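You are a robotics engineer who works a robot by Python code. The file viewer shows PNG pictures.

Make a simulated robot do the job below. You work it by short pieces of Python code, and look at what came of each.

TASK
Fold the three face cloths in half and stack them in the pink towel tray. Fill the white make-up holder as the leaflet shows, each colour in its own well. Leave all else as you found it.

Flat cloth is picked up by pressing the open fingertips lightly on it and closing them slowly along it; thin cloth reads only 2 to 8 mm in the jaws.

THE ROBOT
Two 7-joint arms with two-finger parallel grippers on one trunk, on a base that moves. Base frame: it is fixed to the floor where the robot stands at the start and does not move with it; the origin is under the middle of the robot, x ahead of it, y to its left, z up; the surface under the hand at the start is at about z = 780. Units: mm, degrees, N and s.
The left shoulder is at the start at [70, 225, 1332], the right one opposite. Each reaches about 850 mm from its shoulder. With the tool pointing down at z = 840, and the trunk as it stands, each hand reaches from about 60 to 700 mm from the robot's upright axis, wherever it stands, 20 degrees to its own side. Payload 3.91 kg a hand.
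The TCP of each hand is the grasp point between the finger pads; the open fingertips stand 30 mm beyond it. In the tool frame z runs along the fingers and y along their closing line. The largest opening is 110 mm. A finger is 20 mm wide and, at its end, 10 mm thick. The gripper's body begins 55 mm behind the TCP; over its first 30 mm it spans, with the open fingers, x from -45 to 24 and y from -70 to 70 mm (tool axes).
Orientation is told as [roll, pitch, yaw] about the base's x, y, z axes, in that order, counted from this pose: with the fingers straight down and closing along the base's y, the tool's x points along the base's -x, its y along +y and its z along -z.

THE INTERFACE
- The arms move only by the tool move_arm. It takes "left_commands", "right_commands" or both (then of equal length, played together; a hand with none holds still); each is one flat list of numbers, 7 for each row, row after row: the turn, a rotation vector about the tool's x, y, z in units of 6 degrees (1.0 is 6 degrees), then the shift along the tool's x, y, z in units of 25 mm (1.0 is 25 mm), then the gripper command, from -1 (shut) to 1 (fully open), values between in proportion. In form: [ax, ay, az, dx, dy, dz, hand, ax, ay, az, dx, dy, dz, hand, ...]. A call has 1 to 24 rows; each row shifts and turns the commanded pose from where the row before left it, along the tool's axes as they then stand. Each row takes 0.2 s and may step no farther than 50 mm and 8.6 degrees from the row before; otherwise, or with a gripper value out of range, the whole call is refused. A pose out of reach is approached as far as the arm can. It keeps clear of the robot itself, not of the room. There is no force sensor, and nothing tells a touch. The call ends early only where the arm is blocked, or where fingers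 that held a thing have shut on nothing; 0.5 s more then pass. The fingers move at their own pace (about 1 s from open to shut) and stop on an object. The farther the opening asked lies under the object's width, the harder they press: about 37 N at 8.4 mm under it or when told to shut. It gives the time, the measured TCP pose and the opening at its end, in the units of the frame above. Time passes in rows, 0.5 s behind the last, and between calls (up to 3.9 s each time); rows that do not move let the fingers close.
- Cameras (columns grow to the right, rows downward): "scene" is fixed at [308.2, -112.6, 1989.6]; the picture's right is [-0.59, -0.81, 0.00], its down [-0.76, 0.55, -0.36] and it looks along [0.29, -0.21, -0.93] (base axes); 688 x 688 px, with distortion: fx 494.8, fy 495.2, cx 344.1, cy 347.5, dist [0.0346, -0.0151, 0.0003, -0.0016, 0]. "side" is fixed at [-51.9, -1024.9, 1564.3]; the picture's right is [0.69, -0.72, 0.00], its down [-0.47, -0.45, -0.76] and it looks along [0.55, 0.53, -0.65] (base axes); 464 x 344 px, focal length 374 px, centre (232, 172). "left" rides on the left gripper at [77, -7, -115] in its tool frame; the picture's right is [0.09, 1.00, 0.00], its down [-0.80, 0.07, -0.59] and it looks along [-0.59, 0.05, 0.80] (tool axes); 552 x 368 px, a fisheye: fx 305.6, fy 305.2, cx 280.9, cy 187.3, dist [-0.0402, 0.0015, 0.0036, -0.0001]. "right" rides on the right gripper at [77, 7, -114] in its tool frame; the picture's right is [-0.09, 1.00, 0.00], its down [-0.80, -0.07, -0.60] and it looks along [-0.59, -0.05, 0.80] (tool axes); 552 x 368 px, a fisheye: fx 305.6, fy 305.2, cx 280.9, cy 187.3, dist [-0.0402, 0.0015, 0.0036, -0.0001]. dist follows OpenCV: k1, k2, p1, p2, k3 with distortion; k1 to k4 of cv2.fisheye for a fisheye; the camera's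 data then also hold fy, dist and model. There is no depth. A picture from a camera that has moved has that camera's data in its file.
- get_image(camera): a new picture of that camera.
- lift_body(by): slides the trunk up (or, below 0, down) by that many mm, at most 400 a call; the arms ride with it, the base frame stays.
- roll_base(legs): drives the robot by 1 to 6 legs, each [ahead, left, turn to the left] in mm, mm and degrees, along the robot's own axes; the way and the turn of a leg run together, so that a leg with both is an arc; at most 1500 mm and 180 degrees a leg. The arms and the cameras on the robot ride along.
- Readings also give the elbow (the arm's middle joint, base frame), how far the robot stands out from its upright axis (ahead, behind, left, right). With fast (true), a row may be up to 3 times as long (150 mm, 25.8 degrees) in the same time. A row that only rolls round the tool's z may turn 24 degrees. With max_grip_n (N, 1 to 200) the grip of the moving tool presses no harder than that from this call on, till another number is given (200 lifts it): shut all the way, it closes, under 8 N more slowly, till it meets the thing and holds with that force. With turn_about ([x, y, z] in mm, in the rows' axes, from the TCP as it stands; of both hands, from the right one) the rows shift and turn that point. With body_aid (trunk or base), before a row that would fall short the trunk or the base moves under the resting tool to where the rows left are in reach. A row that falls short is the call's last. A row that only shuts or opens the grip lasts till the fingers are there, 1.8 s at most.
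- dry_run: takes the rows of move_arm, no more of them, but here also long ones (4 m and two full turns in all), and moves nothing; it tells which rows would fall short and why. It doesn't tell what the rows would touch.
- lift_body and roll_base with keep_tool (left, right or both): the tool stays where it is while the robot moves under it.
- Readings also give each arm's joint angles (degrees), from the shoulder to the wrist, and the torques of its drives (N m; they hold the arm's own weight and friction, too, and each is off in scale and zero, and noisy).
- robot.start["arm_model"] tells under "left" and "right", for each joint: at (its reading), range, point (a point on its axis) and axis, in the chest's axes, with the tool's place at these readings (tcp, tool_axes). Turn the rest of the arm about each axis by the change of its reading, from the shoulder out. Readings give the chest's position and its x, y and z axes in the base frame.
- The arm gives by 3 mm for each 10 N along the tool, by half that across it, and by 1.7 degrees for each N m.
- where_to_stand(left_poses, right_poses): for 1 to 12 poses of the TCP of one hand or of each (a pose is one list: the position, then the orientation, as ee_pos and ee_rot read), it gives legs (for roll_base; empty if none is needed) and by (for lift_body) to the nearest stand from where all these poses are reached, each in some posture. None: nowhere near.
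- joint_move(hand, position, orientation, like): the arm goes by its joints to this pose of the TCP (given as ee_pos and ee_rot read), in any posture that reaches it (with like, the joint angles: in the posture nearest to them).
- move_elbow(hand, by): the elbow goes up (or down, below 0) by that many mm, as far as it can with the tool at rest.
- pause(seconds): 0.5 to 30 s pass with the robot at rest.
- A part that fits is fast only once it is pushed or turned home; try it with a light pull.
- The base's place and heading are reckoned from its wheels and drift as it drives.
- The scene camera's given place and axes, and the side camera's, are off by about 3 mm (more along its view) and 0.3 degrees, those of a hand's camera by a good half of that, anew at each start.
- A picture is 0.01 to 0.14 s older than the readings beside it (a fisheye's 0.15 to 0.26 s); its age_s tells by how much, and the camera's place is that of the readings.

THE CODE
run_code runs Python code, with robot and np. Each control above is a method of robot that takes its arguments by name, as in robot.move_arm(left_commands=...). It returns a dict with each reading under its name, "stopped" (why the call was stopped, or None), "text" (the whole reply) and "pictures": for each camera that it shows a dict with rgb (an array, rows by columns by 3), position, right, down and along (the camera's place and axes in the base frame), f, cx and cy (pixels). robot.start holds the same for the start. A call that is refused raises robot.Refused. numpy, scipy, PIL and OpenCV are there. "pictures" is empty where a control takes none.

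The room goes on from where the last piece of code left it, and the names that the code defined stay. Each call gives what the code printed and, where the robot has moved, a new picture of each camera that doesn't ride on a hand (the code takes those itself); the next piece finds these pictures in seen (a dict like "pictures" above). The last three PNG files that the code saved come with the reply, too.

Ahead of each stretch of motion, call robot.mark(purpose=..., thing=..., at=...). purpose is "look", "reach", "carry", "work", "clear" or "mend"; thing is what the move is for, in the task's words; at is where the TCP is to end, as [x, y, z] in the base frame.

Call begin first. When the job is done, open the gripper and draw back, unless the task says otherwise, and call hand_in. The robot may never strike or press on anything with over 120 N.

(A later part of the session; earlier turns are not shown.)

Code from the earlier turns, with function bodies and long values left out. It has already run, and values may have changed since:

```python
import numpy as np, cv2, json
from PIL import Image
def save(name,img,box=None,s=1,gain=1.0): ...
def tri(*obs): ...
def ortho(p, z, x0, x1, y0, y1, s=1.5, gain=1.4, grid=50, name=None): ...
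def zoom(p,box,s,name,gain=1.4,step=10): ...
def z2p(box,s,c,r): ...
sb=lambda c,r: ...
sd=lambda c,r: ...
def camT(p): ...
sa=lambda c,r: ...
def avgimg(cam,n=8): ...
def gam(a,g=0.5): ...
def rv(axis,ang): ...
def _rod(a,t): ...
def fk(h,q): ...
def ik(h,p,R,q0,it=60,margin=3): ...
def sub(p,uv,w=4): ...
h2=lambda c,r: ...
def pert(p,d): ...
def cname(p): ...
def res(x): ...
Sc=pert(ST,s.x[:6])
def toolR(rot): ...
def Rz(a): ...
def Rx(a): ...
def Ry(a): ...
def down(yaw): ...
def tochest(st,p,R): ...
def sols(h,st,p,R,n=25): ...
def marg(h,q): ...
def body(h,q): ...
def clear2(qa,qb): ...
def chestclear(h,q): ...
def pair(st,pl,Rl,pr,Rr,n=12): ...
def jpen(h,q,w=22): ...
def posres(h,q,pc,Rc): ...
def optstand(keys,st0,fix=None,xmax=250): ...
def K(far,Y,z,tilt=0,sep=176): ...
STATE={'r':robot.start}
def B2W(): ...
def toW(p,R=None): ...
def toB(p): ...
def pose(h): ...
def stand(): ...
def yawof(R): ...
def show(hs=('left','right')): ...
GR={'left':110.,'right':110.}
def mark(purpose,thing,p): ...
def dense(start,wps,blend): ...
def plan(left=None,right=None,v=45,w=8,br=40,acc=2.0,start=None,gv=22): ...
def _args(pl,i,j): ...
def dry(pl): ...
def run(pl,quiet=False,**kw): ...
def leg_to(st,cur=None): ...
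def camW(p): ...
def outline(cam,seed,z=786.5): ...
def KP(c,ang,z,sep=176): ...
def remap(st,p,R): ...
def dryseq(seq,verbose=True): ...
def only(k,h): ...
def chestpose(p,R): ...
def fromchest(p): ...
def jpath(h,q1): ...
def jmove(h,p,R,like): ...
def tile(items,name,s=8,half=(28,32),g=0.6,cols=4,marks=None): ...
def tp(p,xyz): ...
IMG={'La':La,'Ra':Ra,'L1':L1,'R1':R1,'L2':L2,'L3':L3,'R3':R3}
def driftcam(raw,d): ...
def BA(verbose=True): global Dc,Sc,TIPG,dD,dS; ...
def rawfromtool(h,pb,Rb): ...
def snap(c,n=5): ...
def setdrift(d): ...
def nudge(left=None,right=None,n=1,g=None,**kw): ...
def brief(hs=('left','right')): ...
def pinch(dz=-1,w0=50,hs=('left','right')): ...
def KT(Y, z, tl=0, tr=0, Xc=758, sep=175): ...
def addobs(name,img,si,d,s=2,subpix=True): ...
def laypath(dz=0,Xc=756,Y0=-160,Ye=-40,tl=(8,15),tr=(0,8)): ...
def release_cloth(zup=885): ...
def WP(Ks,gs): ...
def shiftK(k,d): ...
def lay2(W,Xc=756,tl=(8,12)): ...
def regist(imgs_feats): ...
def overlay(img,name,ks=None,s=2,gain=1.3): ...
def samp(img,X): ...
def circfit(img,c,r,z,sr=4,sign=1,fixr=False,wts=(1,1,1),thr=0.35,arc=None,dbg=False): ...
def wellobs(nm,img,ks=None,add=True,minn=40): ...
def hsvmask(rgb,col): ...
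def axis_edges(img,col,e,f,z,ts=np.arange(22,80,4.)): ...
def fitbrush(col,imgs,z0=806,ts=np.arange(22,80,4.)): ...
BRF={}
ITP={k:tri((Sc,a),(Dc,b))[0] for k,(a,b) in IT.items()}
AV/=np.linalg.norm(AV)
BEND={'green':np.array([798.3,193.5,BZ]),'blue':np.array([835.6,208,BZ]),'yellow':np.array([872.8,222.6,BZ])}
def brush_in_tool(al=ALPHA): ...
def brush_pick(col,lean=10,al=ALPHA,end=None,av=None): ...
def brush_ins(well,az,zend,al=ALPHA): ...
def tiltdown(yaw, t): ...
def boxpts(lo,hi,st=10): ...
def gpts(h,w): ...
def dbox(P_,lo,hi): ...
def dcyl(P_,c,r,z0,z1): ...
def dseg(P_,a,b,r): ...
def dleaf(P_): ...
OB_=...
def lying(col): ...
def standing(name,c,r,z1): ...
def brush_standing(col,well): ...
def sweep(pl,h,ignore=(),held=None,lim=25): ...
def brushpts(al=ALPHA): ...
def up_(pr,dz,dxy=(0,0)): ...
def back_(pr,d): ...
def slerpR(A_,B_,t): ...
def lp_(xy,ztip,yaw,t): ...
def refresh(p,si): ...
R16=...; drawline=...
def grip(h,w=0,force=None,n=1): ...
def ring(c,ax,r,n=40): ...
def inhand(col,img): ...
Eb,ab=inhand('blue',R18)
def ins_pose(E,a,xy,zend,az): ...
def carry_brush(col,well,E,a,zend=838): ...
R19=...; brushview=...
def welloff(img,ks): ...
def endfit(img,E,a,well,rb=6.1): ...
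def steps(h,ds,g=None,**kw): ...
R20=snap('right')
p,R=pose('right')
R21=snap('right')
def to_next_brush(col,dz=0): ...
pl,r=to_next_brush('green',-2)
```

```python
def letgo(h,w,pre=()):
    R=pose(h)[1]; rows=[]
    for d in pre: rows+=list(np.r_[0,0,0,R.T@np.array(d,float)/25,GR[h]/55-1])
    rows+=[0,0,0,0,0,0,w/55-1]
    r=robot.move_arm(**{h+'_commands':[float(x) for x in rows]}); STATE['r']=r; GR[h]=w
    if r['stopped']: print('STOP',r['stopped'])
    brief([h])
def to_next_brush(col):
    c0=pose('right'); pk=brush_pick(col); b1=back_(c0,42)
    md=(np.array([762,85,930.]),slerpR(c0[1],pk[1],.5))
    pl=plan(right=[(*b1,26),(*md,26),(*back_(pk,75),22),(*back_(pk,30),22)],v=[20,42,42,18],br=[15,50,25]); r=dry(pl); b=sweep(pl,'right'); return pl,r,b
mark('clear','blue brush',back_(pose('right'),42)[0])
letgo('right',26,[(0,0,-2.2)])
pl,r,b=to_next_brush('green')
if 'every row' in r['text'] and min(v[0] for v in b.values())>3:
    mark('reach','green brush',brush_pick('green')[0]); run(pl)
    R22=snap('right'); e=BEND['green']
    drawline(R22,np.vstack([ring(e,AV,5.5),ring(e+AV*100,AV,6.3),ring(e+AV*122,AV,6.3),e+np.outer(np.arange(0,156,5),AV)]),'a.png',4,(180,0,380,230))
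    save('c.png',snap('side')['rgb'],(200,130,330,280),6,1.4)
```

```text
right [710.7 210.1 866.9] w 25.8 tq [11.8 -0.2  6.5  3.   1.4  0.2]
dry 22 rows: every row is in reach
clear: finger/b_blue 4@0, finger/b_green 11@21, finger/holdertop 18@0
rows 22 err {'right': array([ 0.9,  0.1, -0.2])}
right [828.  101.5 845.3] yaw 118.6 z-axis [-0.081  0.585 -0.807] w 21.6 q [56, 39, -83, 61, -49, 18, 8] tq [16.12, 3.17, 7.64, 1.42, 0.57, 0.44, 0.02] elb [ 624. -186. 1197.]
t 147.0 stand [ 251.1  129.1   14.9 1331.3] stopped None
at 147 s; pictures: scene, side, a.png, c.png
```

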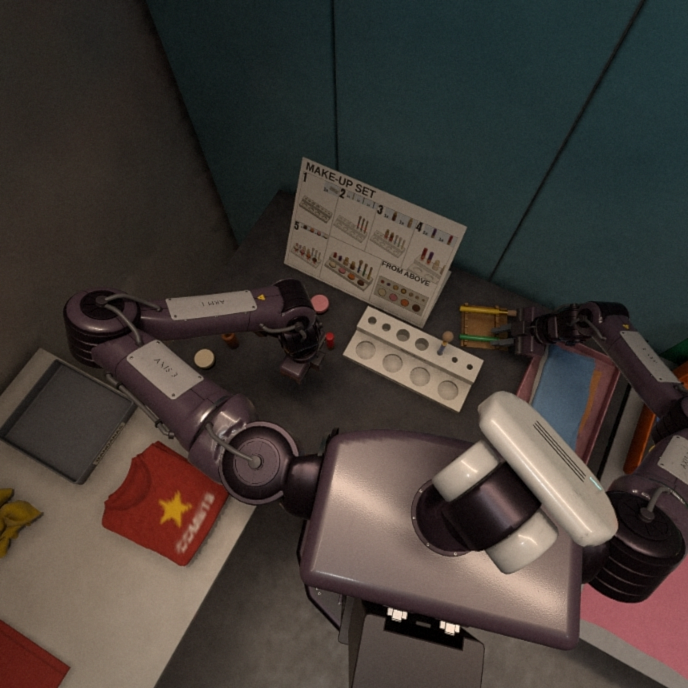

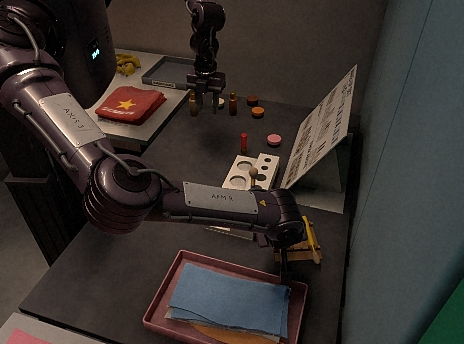

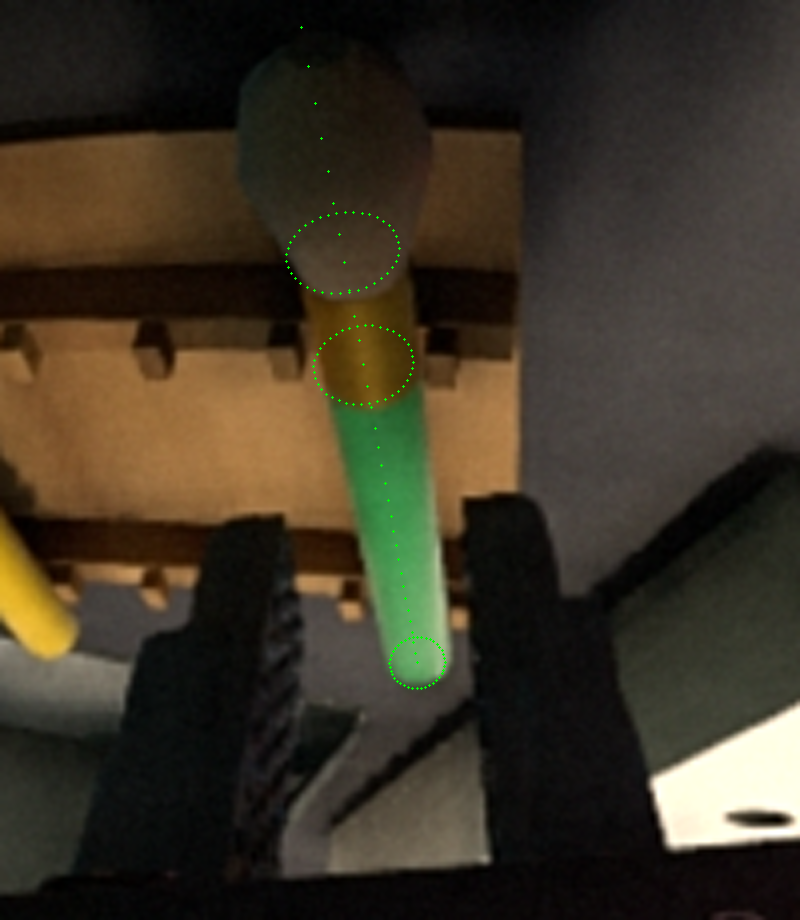

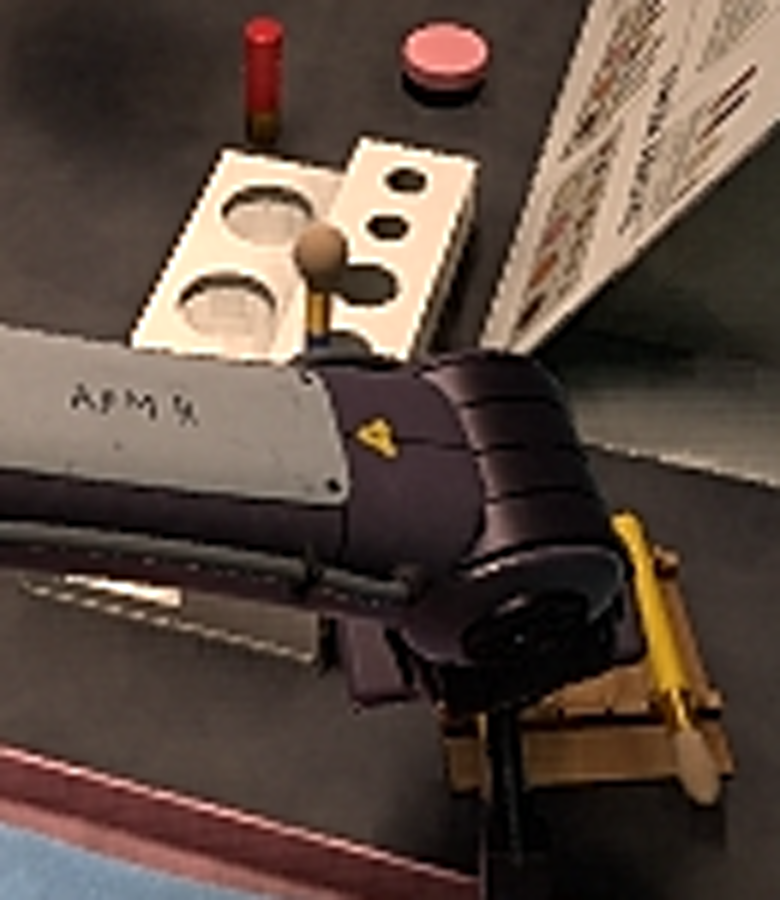

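```python
def pick_brush(col,corr=(0,0,0)):
    BEND[col]=BEND[col]+np.array(corr); pk=brush_pick(col)
    pl=plan(right=[(*back_(pk,14),22),(*pk,22)],v=[12,9],br=0); sweep(pl,'right',lim=12); run(pl,quiet=True)
    grip('right',0,20); img=snap('right'); E,a=inhand(col,img); print(E.round(1),a.round(3)); return img,E,a
R23,Eg,ag=pick_brush('green',(-0.5,-0.2,0))
if 10<STATE['r']['right_width']<13.5:
    pl,r,ins=carry_brush('green','h6',Eg,ag)
    if 'every row' in r['text']:
        mark('carry','green brush',up_(ins,-49)[0]); run(pl); del OB_['b_green']
        R24=snap('right'); brushview(R24,Eg,ag,'h6','a.png'); welloff(R24,['h1','h2','h3','h4','p2','p3']); fw,fb=endfit(R24,Eg,ag,'h6')
        p,R=R24['tool']; e=p+R@Eg
        drawline(R24,ring(np.r_[fb[0],e[2]],[0,0,1],6.1),'b.png',20,(262,172,304,210),gain=1.6,extra=ring(np.r_[fw[0],824.8],[0,0,1],7.4))
        save('c.png',snap('side')['rgb'],(200,130,330,280),6,1.4)
```

```text
clear: finger/b_green 4@3, finger/table 6@4, cam/tray 8@4
right [824.3 118.2 821.5] w 11.7 tq [16.4  2.7  7.3  1.5  0.5  0.6]
[-53.6   0.   60.9] [ 0.819  0.    -0.574]
dry 22 rows: every row is in reach
clear: finger/b_blue 6@20, finger/table 9@0, cam/tray 11@0, held/table 11@0, held/holdertop 14@21, held/b_blue 20@20
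rows 22 err {'right': array([-0.5,  0.2, -0.1])}
right [709.6 168.1 916.7] yaw -140.2 z-axis [ 0.628  0.526 -0.574] w 11.7 q [62, 47, -123, 114, 30, -43, -110] tq [10.65, 0.82, 6.45, 3.78, 1.47, 0.31, -0.08] elb [ 615. -226. 1221.]
t 154.4 stand [ 251.1  129.1   14.9 1331.3] stopped None
h1 [-2.09  0.67] 62 | h2 [-1.83  0.83] 67 | h3 [-1.87  1.28] 69 | h4 [-1.65  1.6 ] 53 | p2 [-1.55  1.03] 47 | p3 [-1.11  1.27] 25 | 
model end [724.23 180.45 837.88] well [724.71 180.16 824.85] seen well (array([723.75287254, 181.60656313]), 7.4, 60) seen end (array([723.89531542, 180.00719421]), 6.1, 60) azc -131.70496722285358
at 154 s; pictures: scene, side, a.png, b.png, c.png
```

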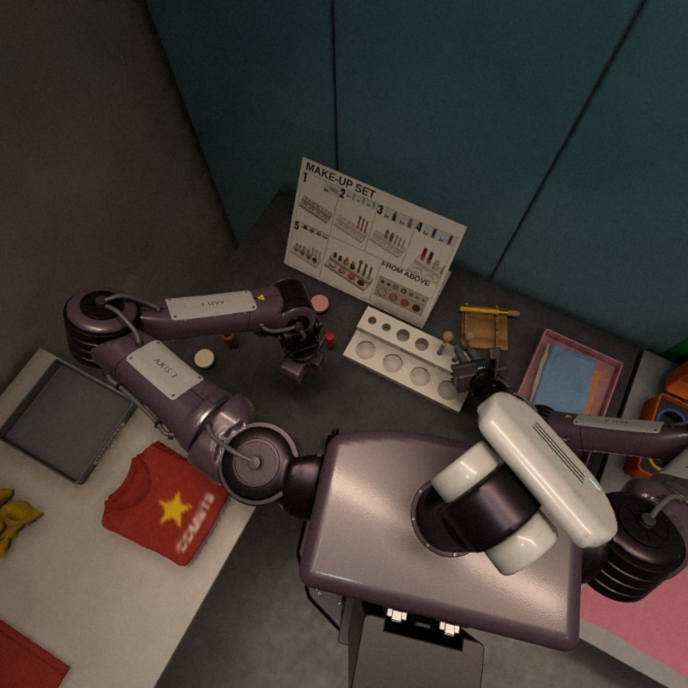

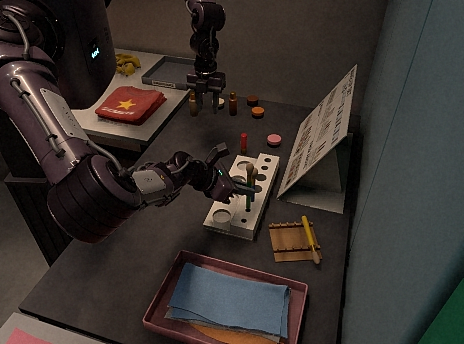

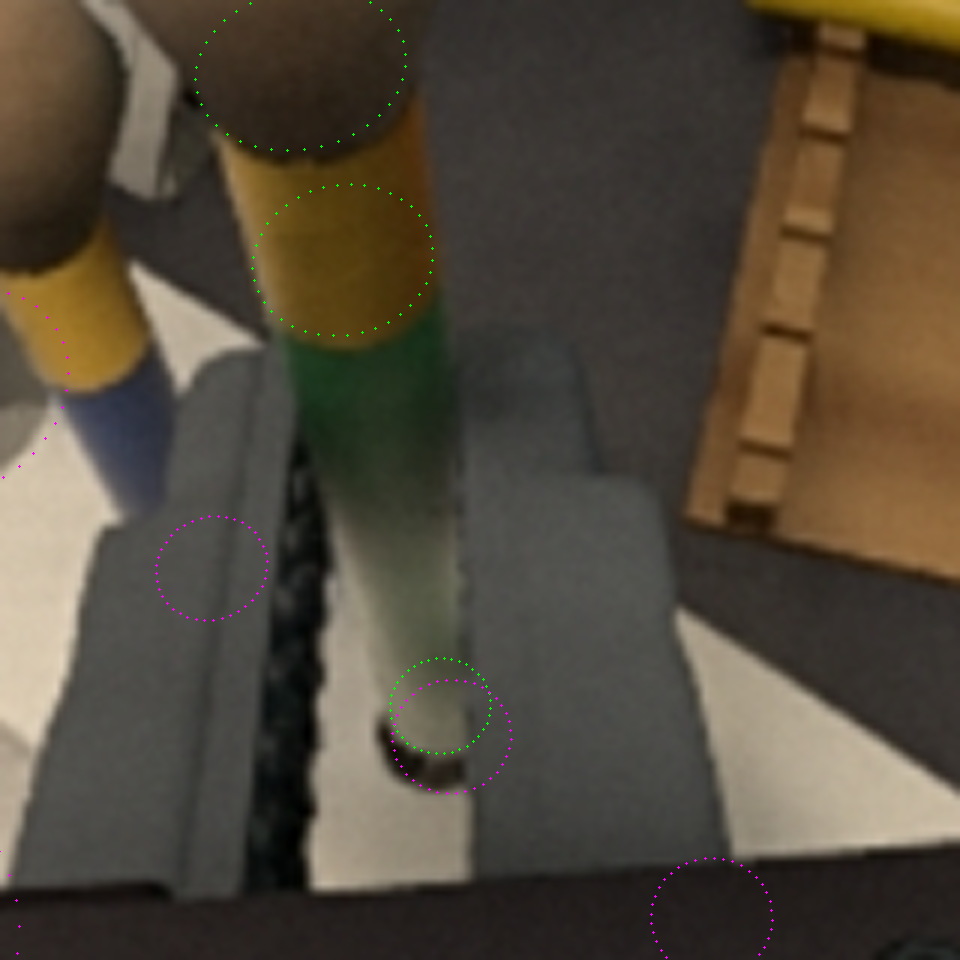

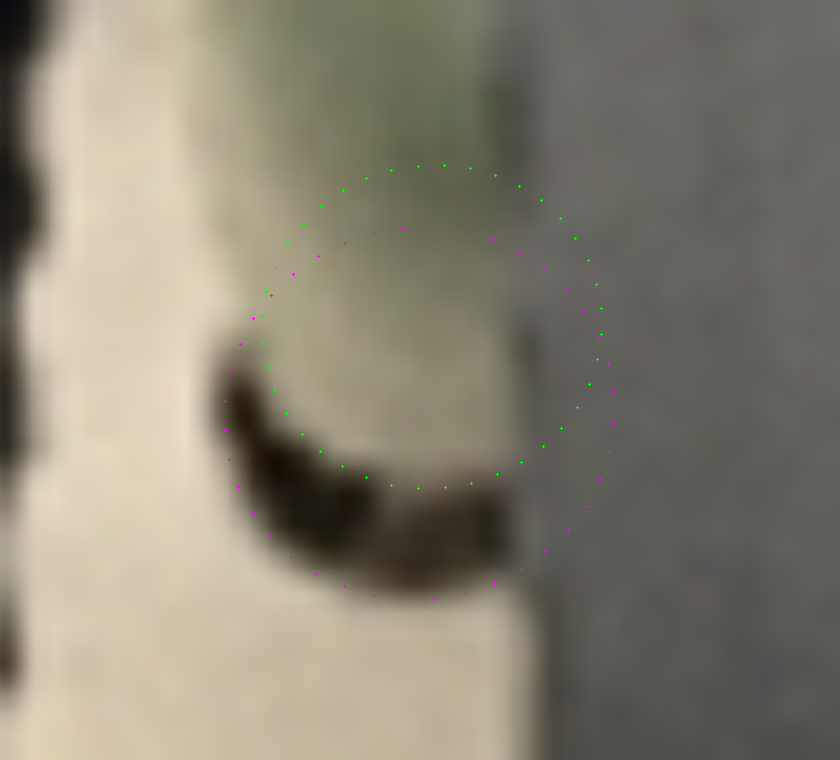

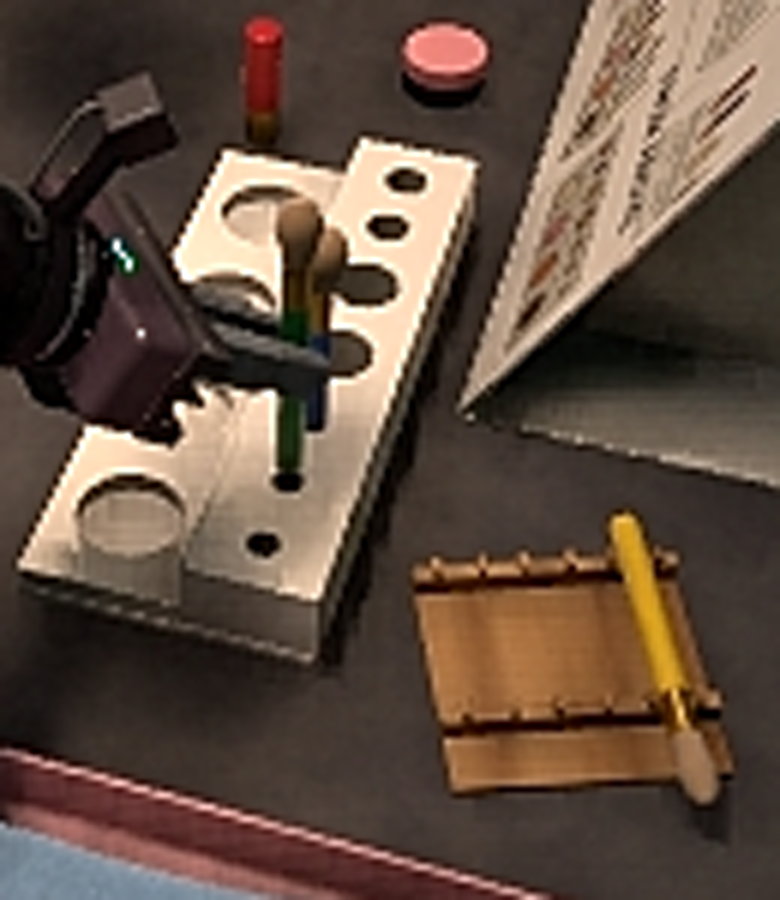

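```python
def insert_brush(off,E):
    p0,R=pose('right'); z0=(p0+R@E)[2]
    steps('right',[(off[0],off[1],-4),(0,0,-6),(0,0,-5),(0,0,-5)])
    p1,R=pose('right')
    if abs(p1[2]-p0[2]+20)>1.2: print('lag!'); return False
    img=snap('right'); rem=(p1+R@E)[2]-788.0
    return img,rem
res=insert_brush(fw[0]-fb[0]+[-0.15,0.3],Eg)
if res:
    img,rem=res; brushview(img,Eg,ag,'h6','a.png')
    steps('right',[(0,0,-rem*f) for f in(.22,.3,.26,.15,.07)]); p,R=pose('right'); print('end',(p+R@Eg).round(1))
    brushview(snap('right'),Eg,ag,'h6','b.png')
```

```text
moved [ -0.2   2.1 -20. ] asked [ -0.3   1.9 -20. ]  right [709.4 170.2 896.7] w 11.7 tq [10.5  0.6  6.5  3.5  1.4  0.4]
moved [ -0.1   0.3 -28.2] asked [  0.    0.  -29.8]  right [709.3 170.5 868.5] w 11.7 tq [9.1 0.5 4.9 2.8 0.8 0.4]
end [723.9 182.8 789.7]
at 157 s; pictures: scene, side, a.png, b.png
```

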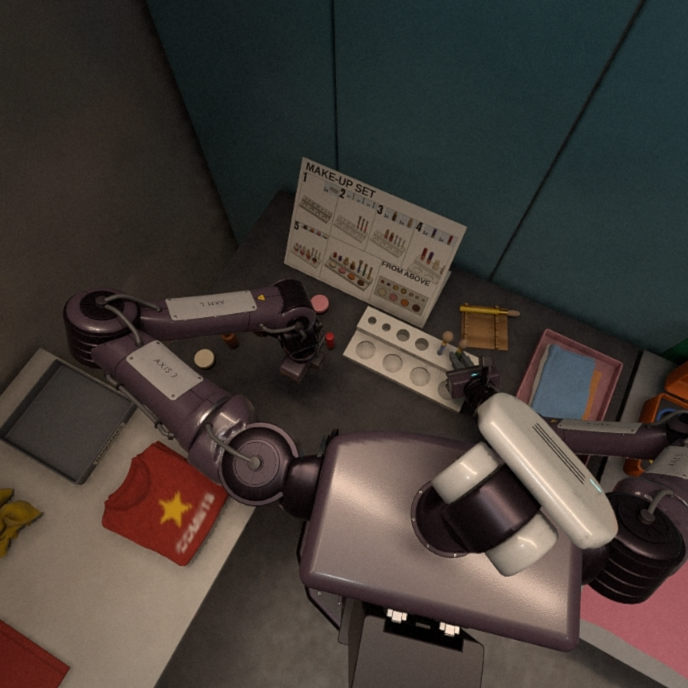

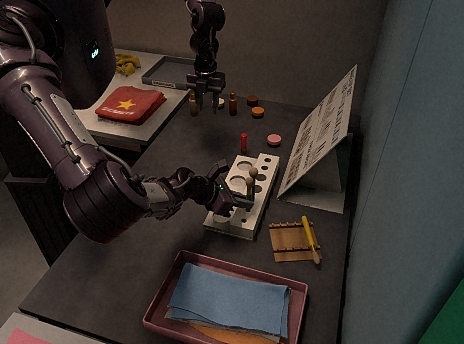

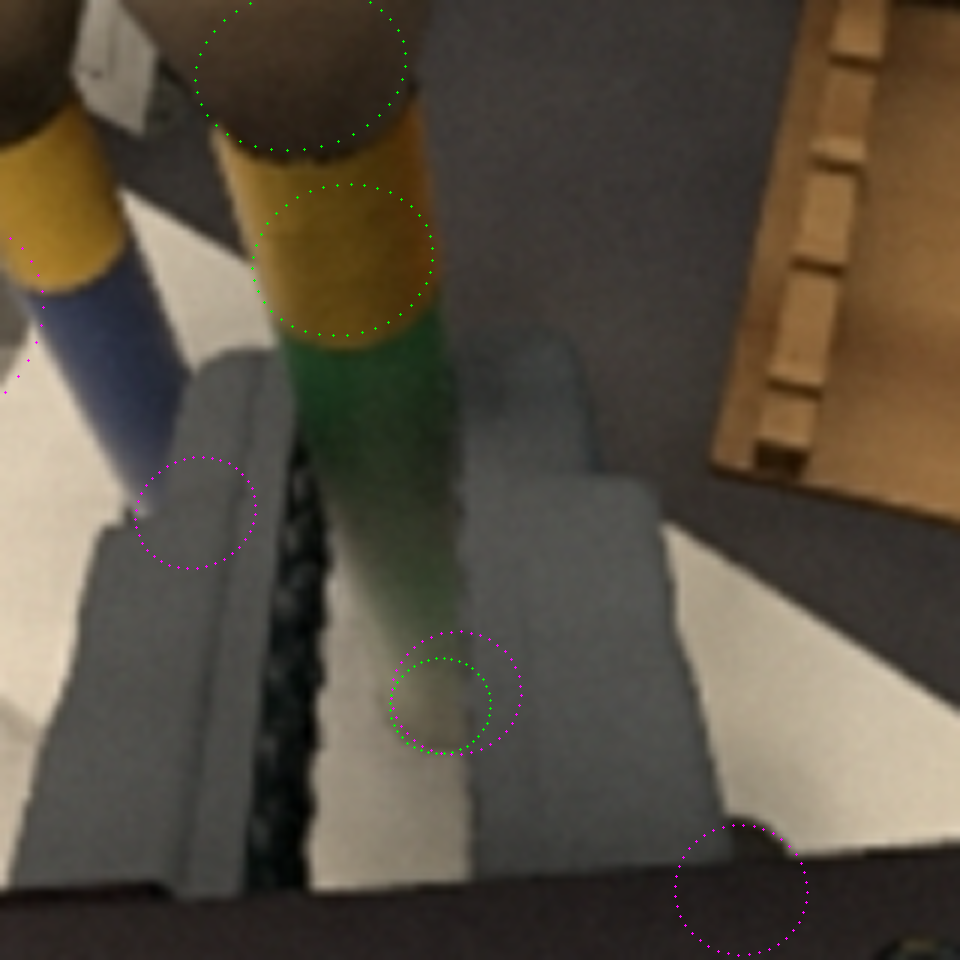

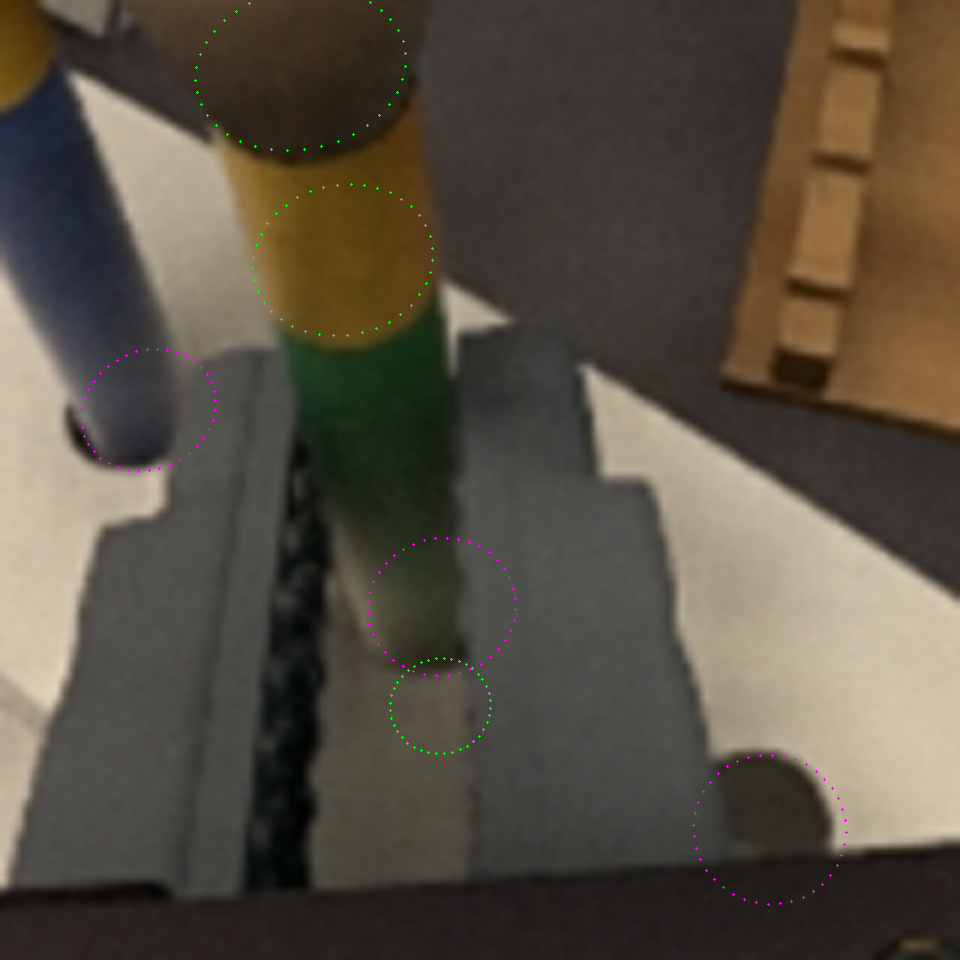

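```python
brush_standing('green','h6')
mark('clear','green brush',back_(pose('right'),42)[0])
letgo('right',26)
pl,r,b=to_next_brush('yellow')
if 'every row' in r['text'] and min(v[0] for v in b.values())>2.5:
    mark('reach','yellow brush',brush_pick('yellow')[0]); run(pl)
    R25=snap('right'); e=BEND['yellow']
    drawline(R25,np.vstack([ring(e,AV,5.5),ring(e+AV*100,AV,6.3),ring(e+AV*122,AV,6.3),e+np.outer(np.arange(0,156,5),AV)]),'a.png',4,(180,0,380,230))
    pl2=plan(right=[(*brush_pick('yellow'),22)],v=10); dry(pl2); _=sweep(pl2,'right',lim=40)
```

```text
right [709.6 170.1 866.8] w 25.8 tq [11.   1.7  6.   3.7  1.5  0.2]
dry 22 rows: every row is in reach
clear: finger/b_green 4@0, finger/b_blue 9@0, finger/b_yellow 11@21, finger/holdertop 18@0, body/wall 20@19
rows 22 err {'right': array([ 2.2,  0.7, -0.5])}
right [903.7 131.6 845. ] yaw 119.0 z-axis [-0.083  0.582 -0.809] w 21.9 q [65, 12, -101, 16, -50, 42, 3] tq [19.6, 0.83, 3.33, -1.4, 0.33, 0.48, -0.12] elb [ 652.  -44. 1203.]
t 162.8 stand [ 251.1  129.1   14.9 1331. ] stopped None
dry 5 rows: every row is in reach
clear: finger/b_yellow 4@2, finger/table 6@4, cam/tray 14@4, body/wall 19@0, cam/wall 32@0, wrist/wall 32@0, body/b_yellow 37@4
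at 163 s; pictures: scene, side, a.png
```

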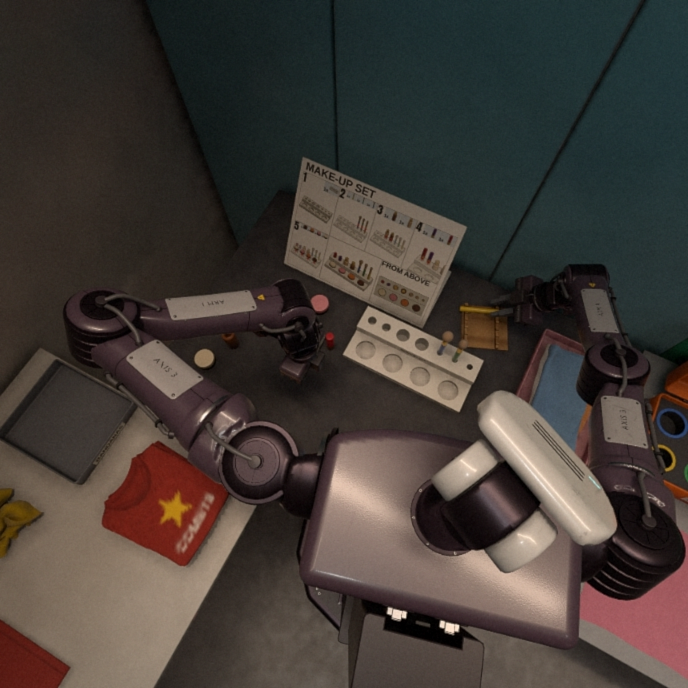

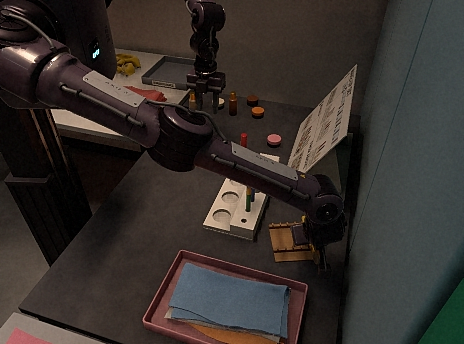

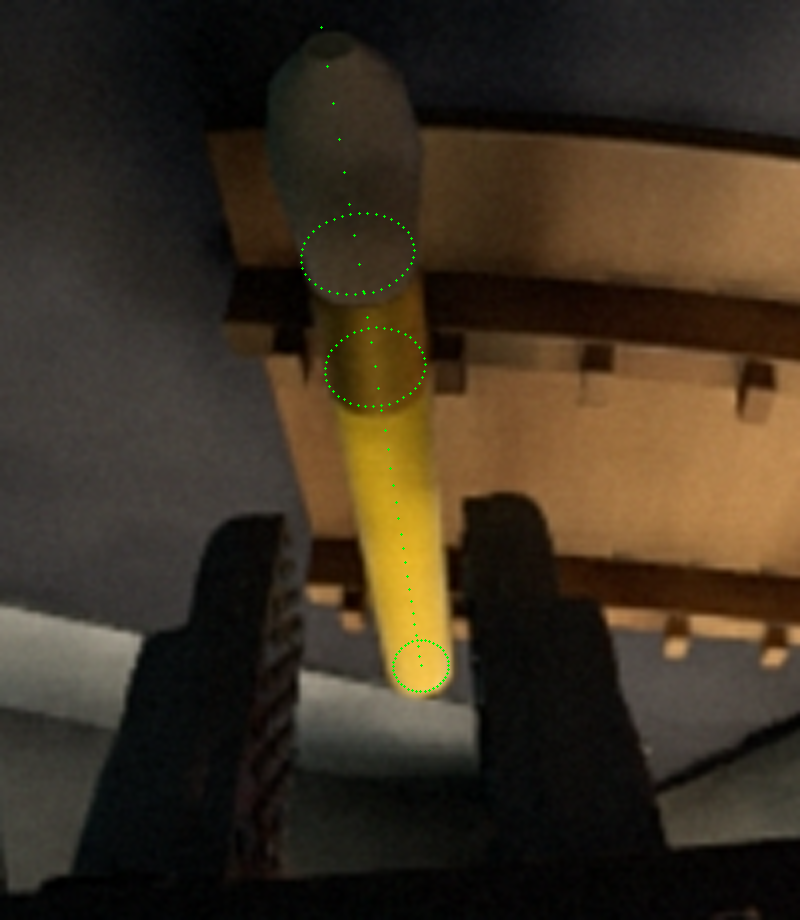

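```python
R26,Ey,ay=pick_brush('yellow',(0,0,0.6)); show(['right'])
if 10<STATE['r']['right_width']<13.5:
    pl,r,ins=carry_brush('yellow','h7',Ey,ay)
    if 'every row' in r['text']:
        mark('carry','yellow brush',up_(ins,-49)[0]); run(pl); del OB_['b_yellow']
        R27=snap('right'); brushview(R27,Ey,ay,'h7','a.png'); welloff(R27,['h1','h2','h3','h4','p2','p3']); fw,fb=endfit(R27,Ey,ay,'h7')
        p,R=R27['tool']; e=p+R@Ey
        drawline(R27,ring(np.r_[fb[0],e[2]],[0,0,1],6.1),'b.png',20,(262,172,304,210),gain=1.6,extra=ring(np.r_[fw[0],824.8],[0,0,1],7.4))
        save('c.png',snap('side')['rgb'],(200,130,330,280),6,1.4)
```

```text
clear: finger/b_yellow 4@2, finger/table 6@4
right [896.9 149.  822.8] w 11.7 tq [19.6  0.   3.  -2.2  0.6  0.5]
[-51.7   0.   60.4] [ 0.821  0.    -0.571]
right [896.9 149.  822.8] yaw 118.7 z-axis [-0.08   0.583 -0.809] w 11.7 q [64, 10, -109, 17, -38, 45, 15] tq [19.64, 0.0, 3.01, -2.23, 0.57, 0.52, -0.02] elb [ 646.  -38. 1194.]
t 166.3 stand [ 251.1  129.1   14.9 1331.4] stopped None
dry 22 rows: every row is in reach
clear: finger/b_green 6@18, finger/table 10@0, held/holdertop 12@21, held/table 13@0, cam/tray 16@0, held/b_green 21@19, body/b_green 24@12
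rows 22 err {'right': array([ 0.3, -1.1, -0.2])}
right [709.3 126.2 914.7] yaw -140.3 z-axis [ 0.631  0.527 -0.569] w 11.7 q [60, 55, -124, 116, 33, -37, -114] tq [10.19, 1.54, 6.43, 4.03, 1.35, 0.29, -0.01] elb [ 593. -259. 1229.]
t 171.7 stand [ 251.1  129.1   14.9 1332.5] stopped None
h1 [-0.12  0.64] 59 | h2 [0.06 0.9 ] 67 | h3 [0.09 1.2 ] 66 | h4 [0.19 1.49] 47 | p2 [0.26 0.94] 47 | p3 [0.5  1.49] 40 | 
model end [724.82 139.17 837.86] well [724.39 140.21 824.82] seen well (array([725.58877967, 141.8318613 ]), 7.4, 60) seen end (array([724.21404297, 139.25771028]), 6.1, 60) azc -132.0145875937652
at 172 s; pictures: scene, side, a.png, b.png, c.png
```

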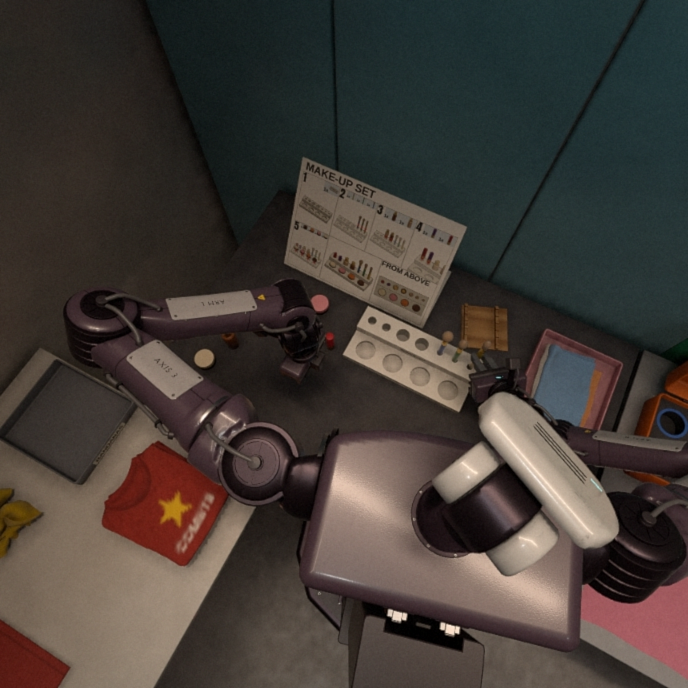

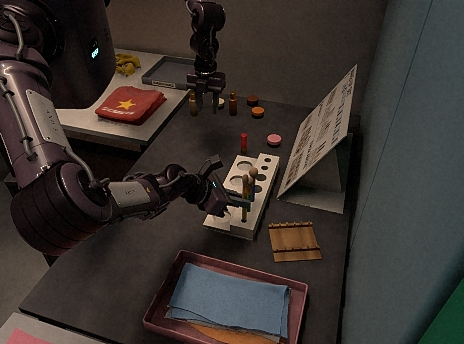

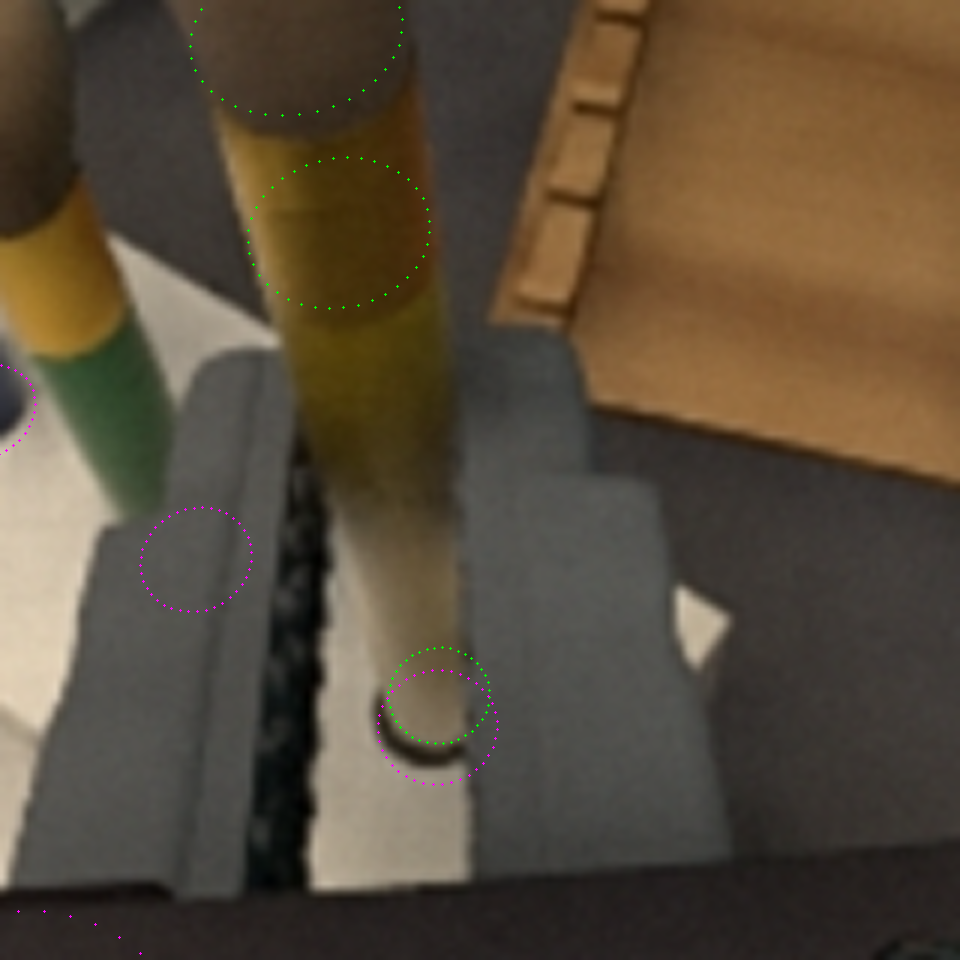

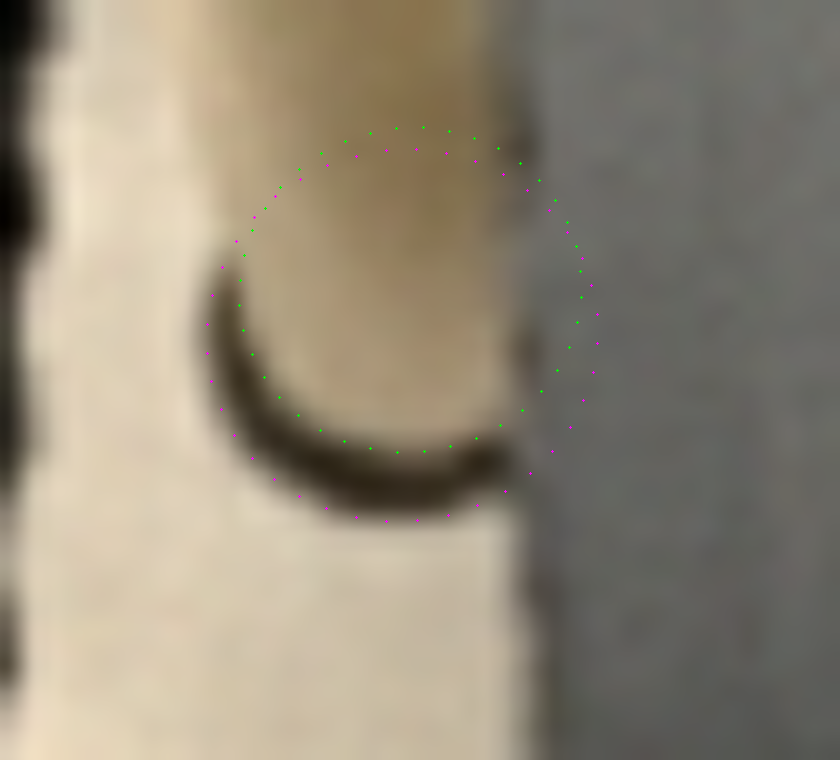

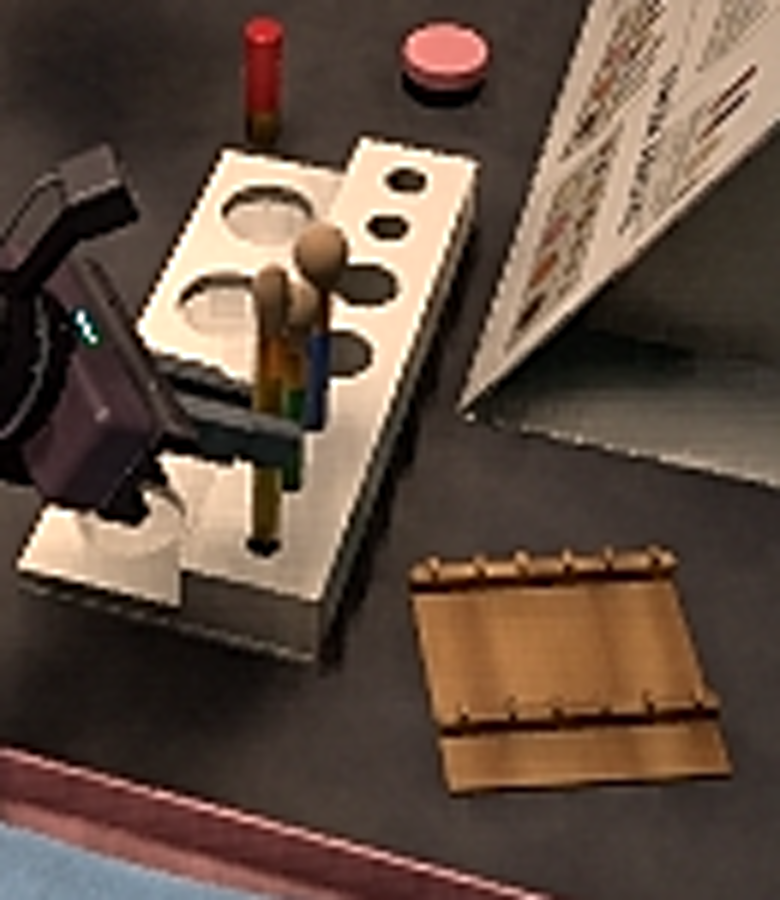

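```python
res=insert_brush(fw[0]-fb[0]+[-0.25,0.0],Ey)
if res:
    img,rem=res; brushview(img,Ey,ay,'h7','a.png')
    steps('right',[(0,0,-(rem-0.7)*f) for f in(.22,.3,.26,.15,.07)]); p,R=pose('right'); print('end',(p+R@Ey).round(1))
    brushview(snap('right'),Ey,ay,'h7','b.png')
Image.fromarray(np.hstack([ortho(Sc,z,330,760,440,840,1.6,gain=1.6) for z in (806,848)])).save('c.png')
```

```text
moved [  0.7   2.9 -20.3] asked [  1.1   2.6 -20. ]  right [710.1 129.  894.4] w 11.4 tq [9.6 1.8 6.2 3.6 1.5 0.3]
moved [ -0.4   0.4 -24.7] asked [  0.    0.  -28.9]  right [709.7 129.4 869.7] w 11.4 tq [ 6.8  1.7  3.3  1.2 -0.1 -0. ]
end [725.6 142.8 793. ]
at 174 s; pictures: scene, side, a.png, b.png, c.png
```

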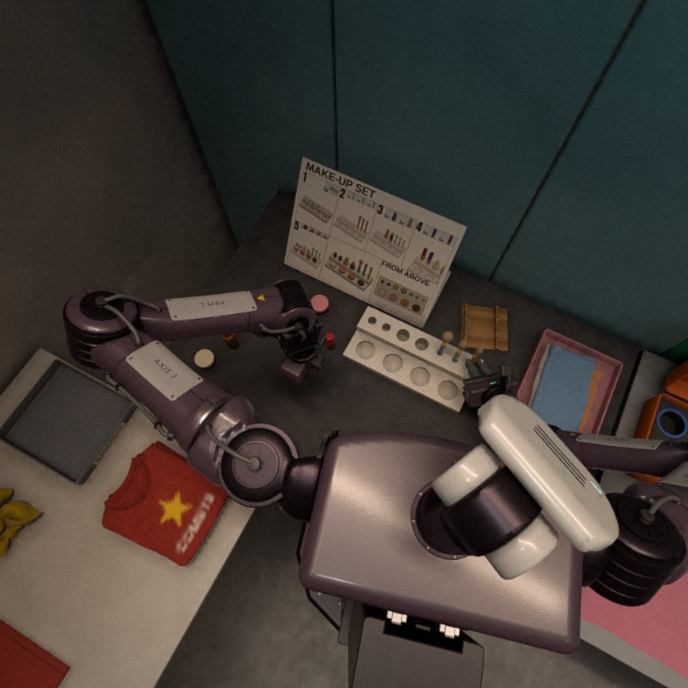

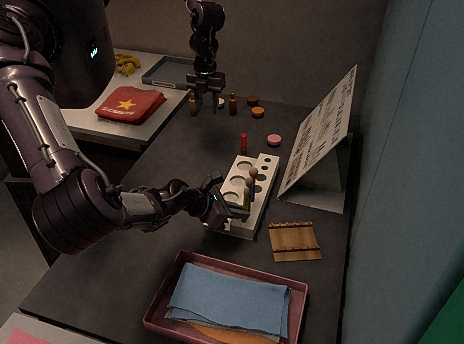

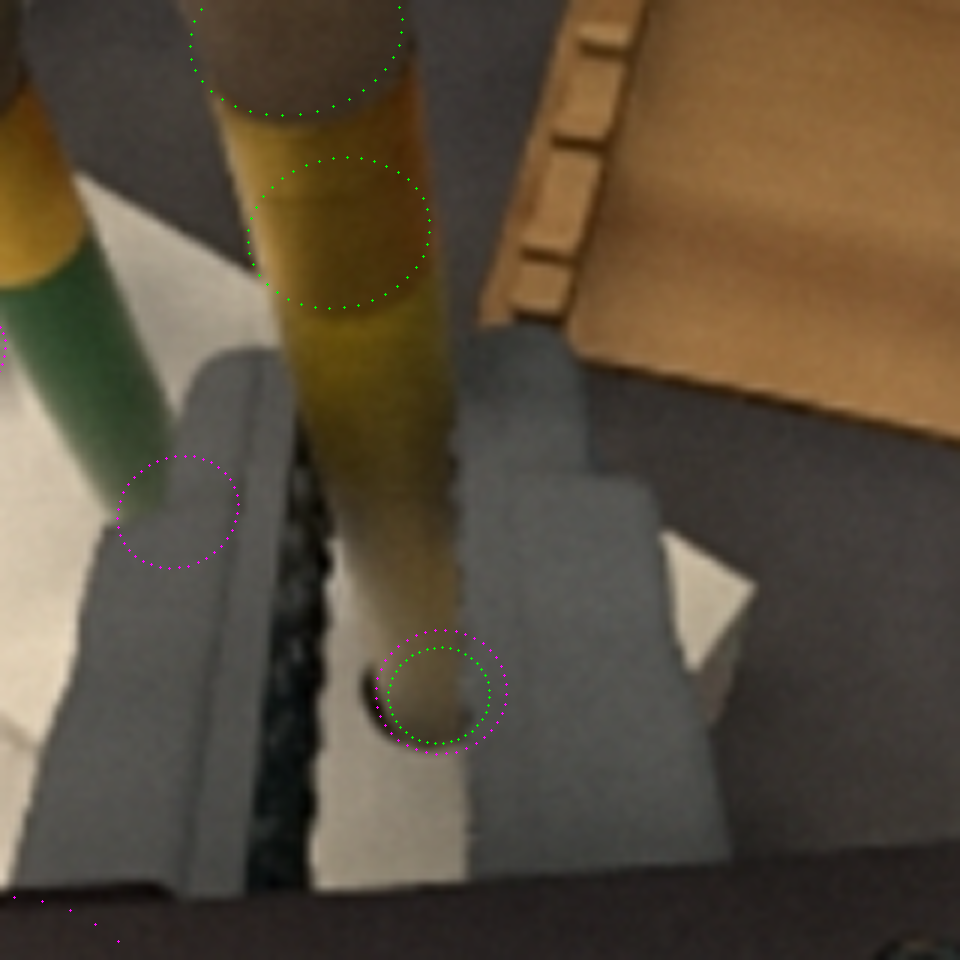

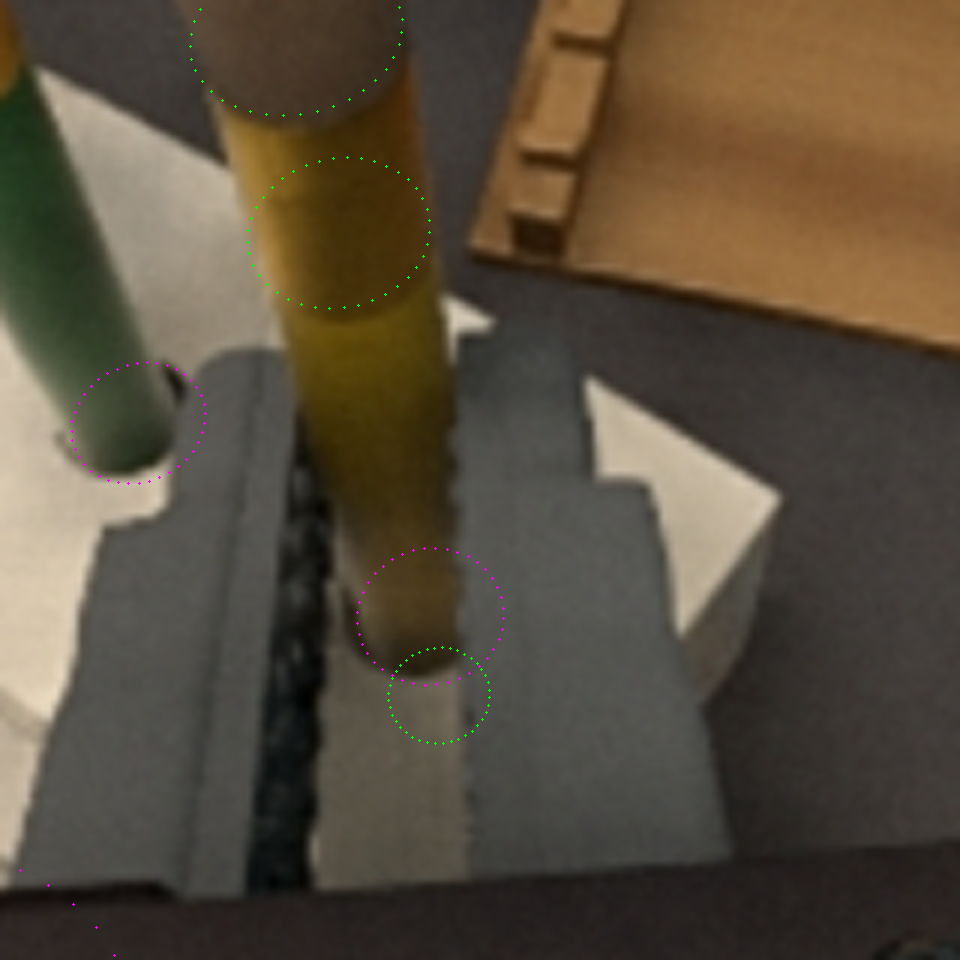

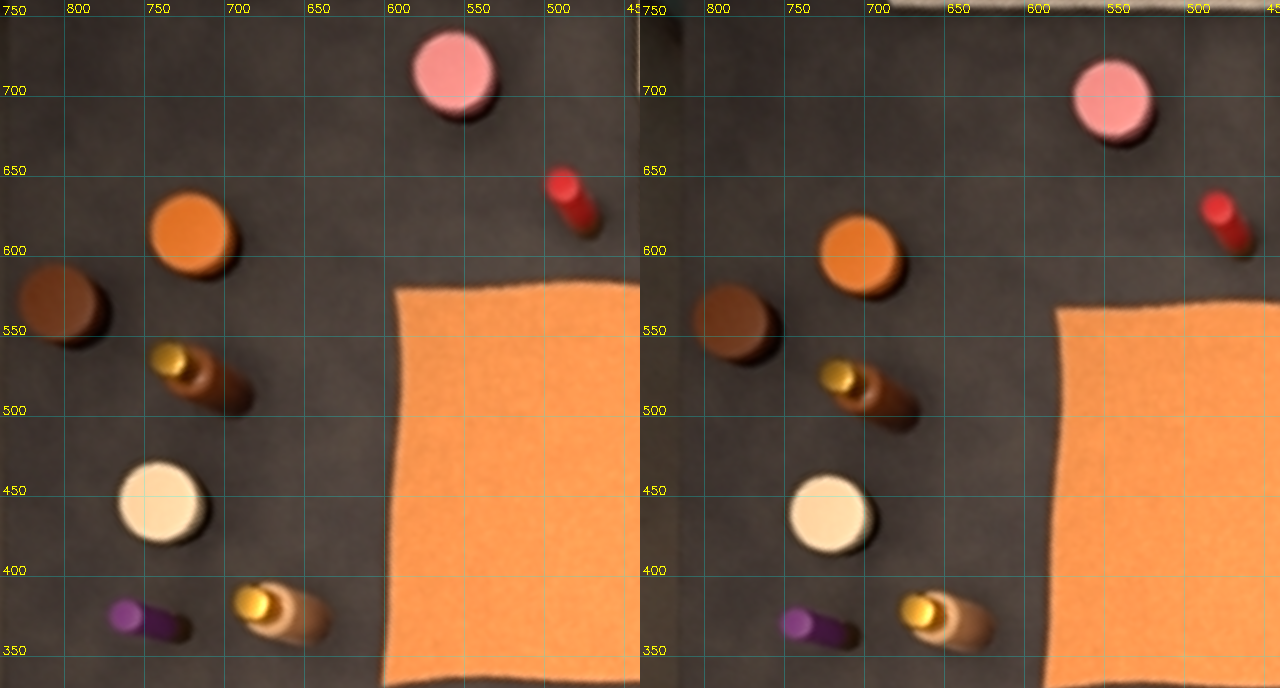

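```python
brush_standing('yellow','h7')
mark('clear','yellow brush',back_(pose('right'),42)[0])
letgo('right',26,[(0,0,2.5)])
R28=snap('right'); brushview(R28,Ey,ay,'h7','a.png')
TILT=22
def vgrasp(xy,zg,yaw=-90,t=TILT,gz=22):
    R=tiltdown(yaw,t); return (np.r_[np.array(xy[:2],float),zg]-gz*R[:,2],R)
gb=vgrasp(ITP['brownbottle'],838)
c0=pose('right'); l0=pose('left')
pl=plan(right=[(*back_(c0,45),26),((600,20,940),c0[1],26),((560,-70,960),Rz(-15)@c0[1],26)],
        left=[(l0[0]+[2,40,0],l0[1],44),((517,660,950),slerpR(l0[1],gb[1],.7),46),(*back_(gb,58),46)],v=[20,42,35],br=[15,50])
r=dry(pl); b=sweep(pl,'right'); b2=sweep(pl,'left')
if 'every row' in r['text']:
    mark('reach','brown bottle',gb[0]); run(pl)
    L30=snap('left'); R30=snap('right'); save('b.png',L30['rgb'],None,2,1.6); save('c.png',R30['rgb'],None,2,1.3)
```

```text
right [710.5 129.6 867.7] w 26.4 tq [10.1  1.8  6.   3.8  1.3  0.3]
dry 11 rows: every row is in reach
clear: finger/b_yellow 5@0, finger/b_green 9@0, finger/holdertop 19@0
clear: finger/brownbottle 18@10
rows 11 err {'left': array([-0.1,  0.4,  0.3]), 'right': array([-0.6, -1. ,  0.2])}
left [518.7 737.2 912.5] yaw -90.1 z-axis [ 0.005 -0.375 -0.927] w 46.8 q [84, 66, -122, 57, -64, 38, -22] tq [12.29, 0.05, 5.51, -2.12, -0.22, 0.26, 0.15] elb [ 327.  654. 1307.]
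right [559.4 -71.  960.2] yaw -155.5 z-axis [ 0.745  0.348 -0.569] w 26.4 q [28, 86, -131, 136, 71, -13, -141] tq [1.05, 6.82, 0.94, 4.24, 1.05, 0.6, -0.07] elb [ 464. -359. 1293.]
t 178.6 stand [ 251.1  129.1   14.9 1332.1] stopped None
at 179 s; pictures: scene, side, a.png, b.png, c.png
```

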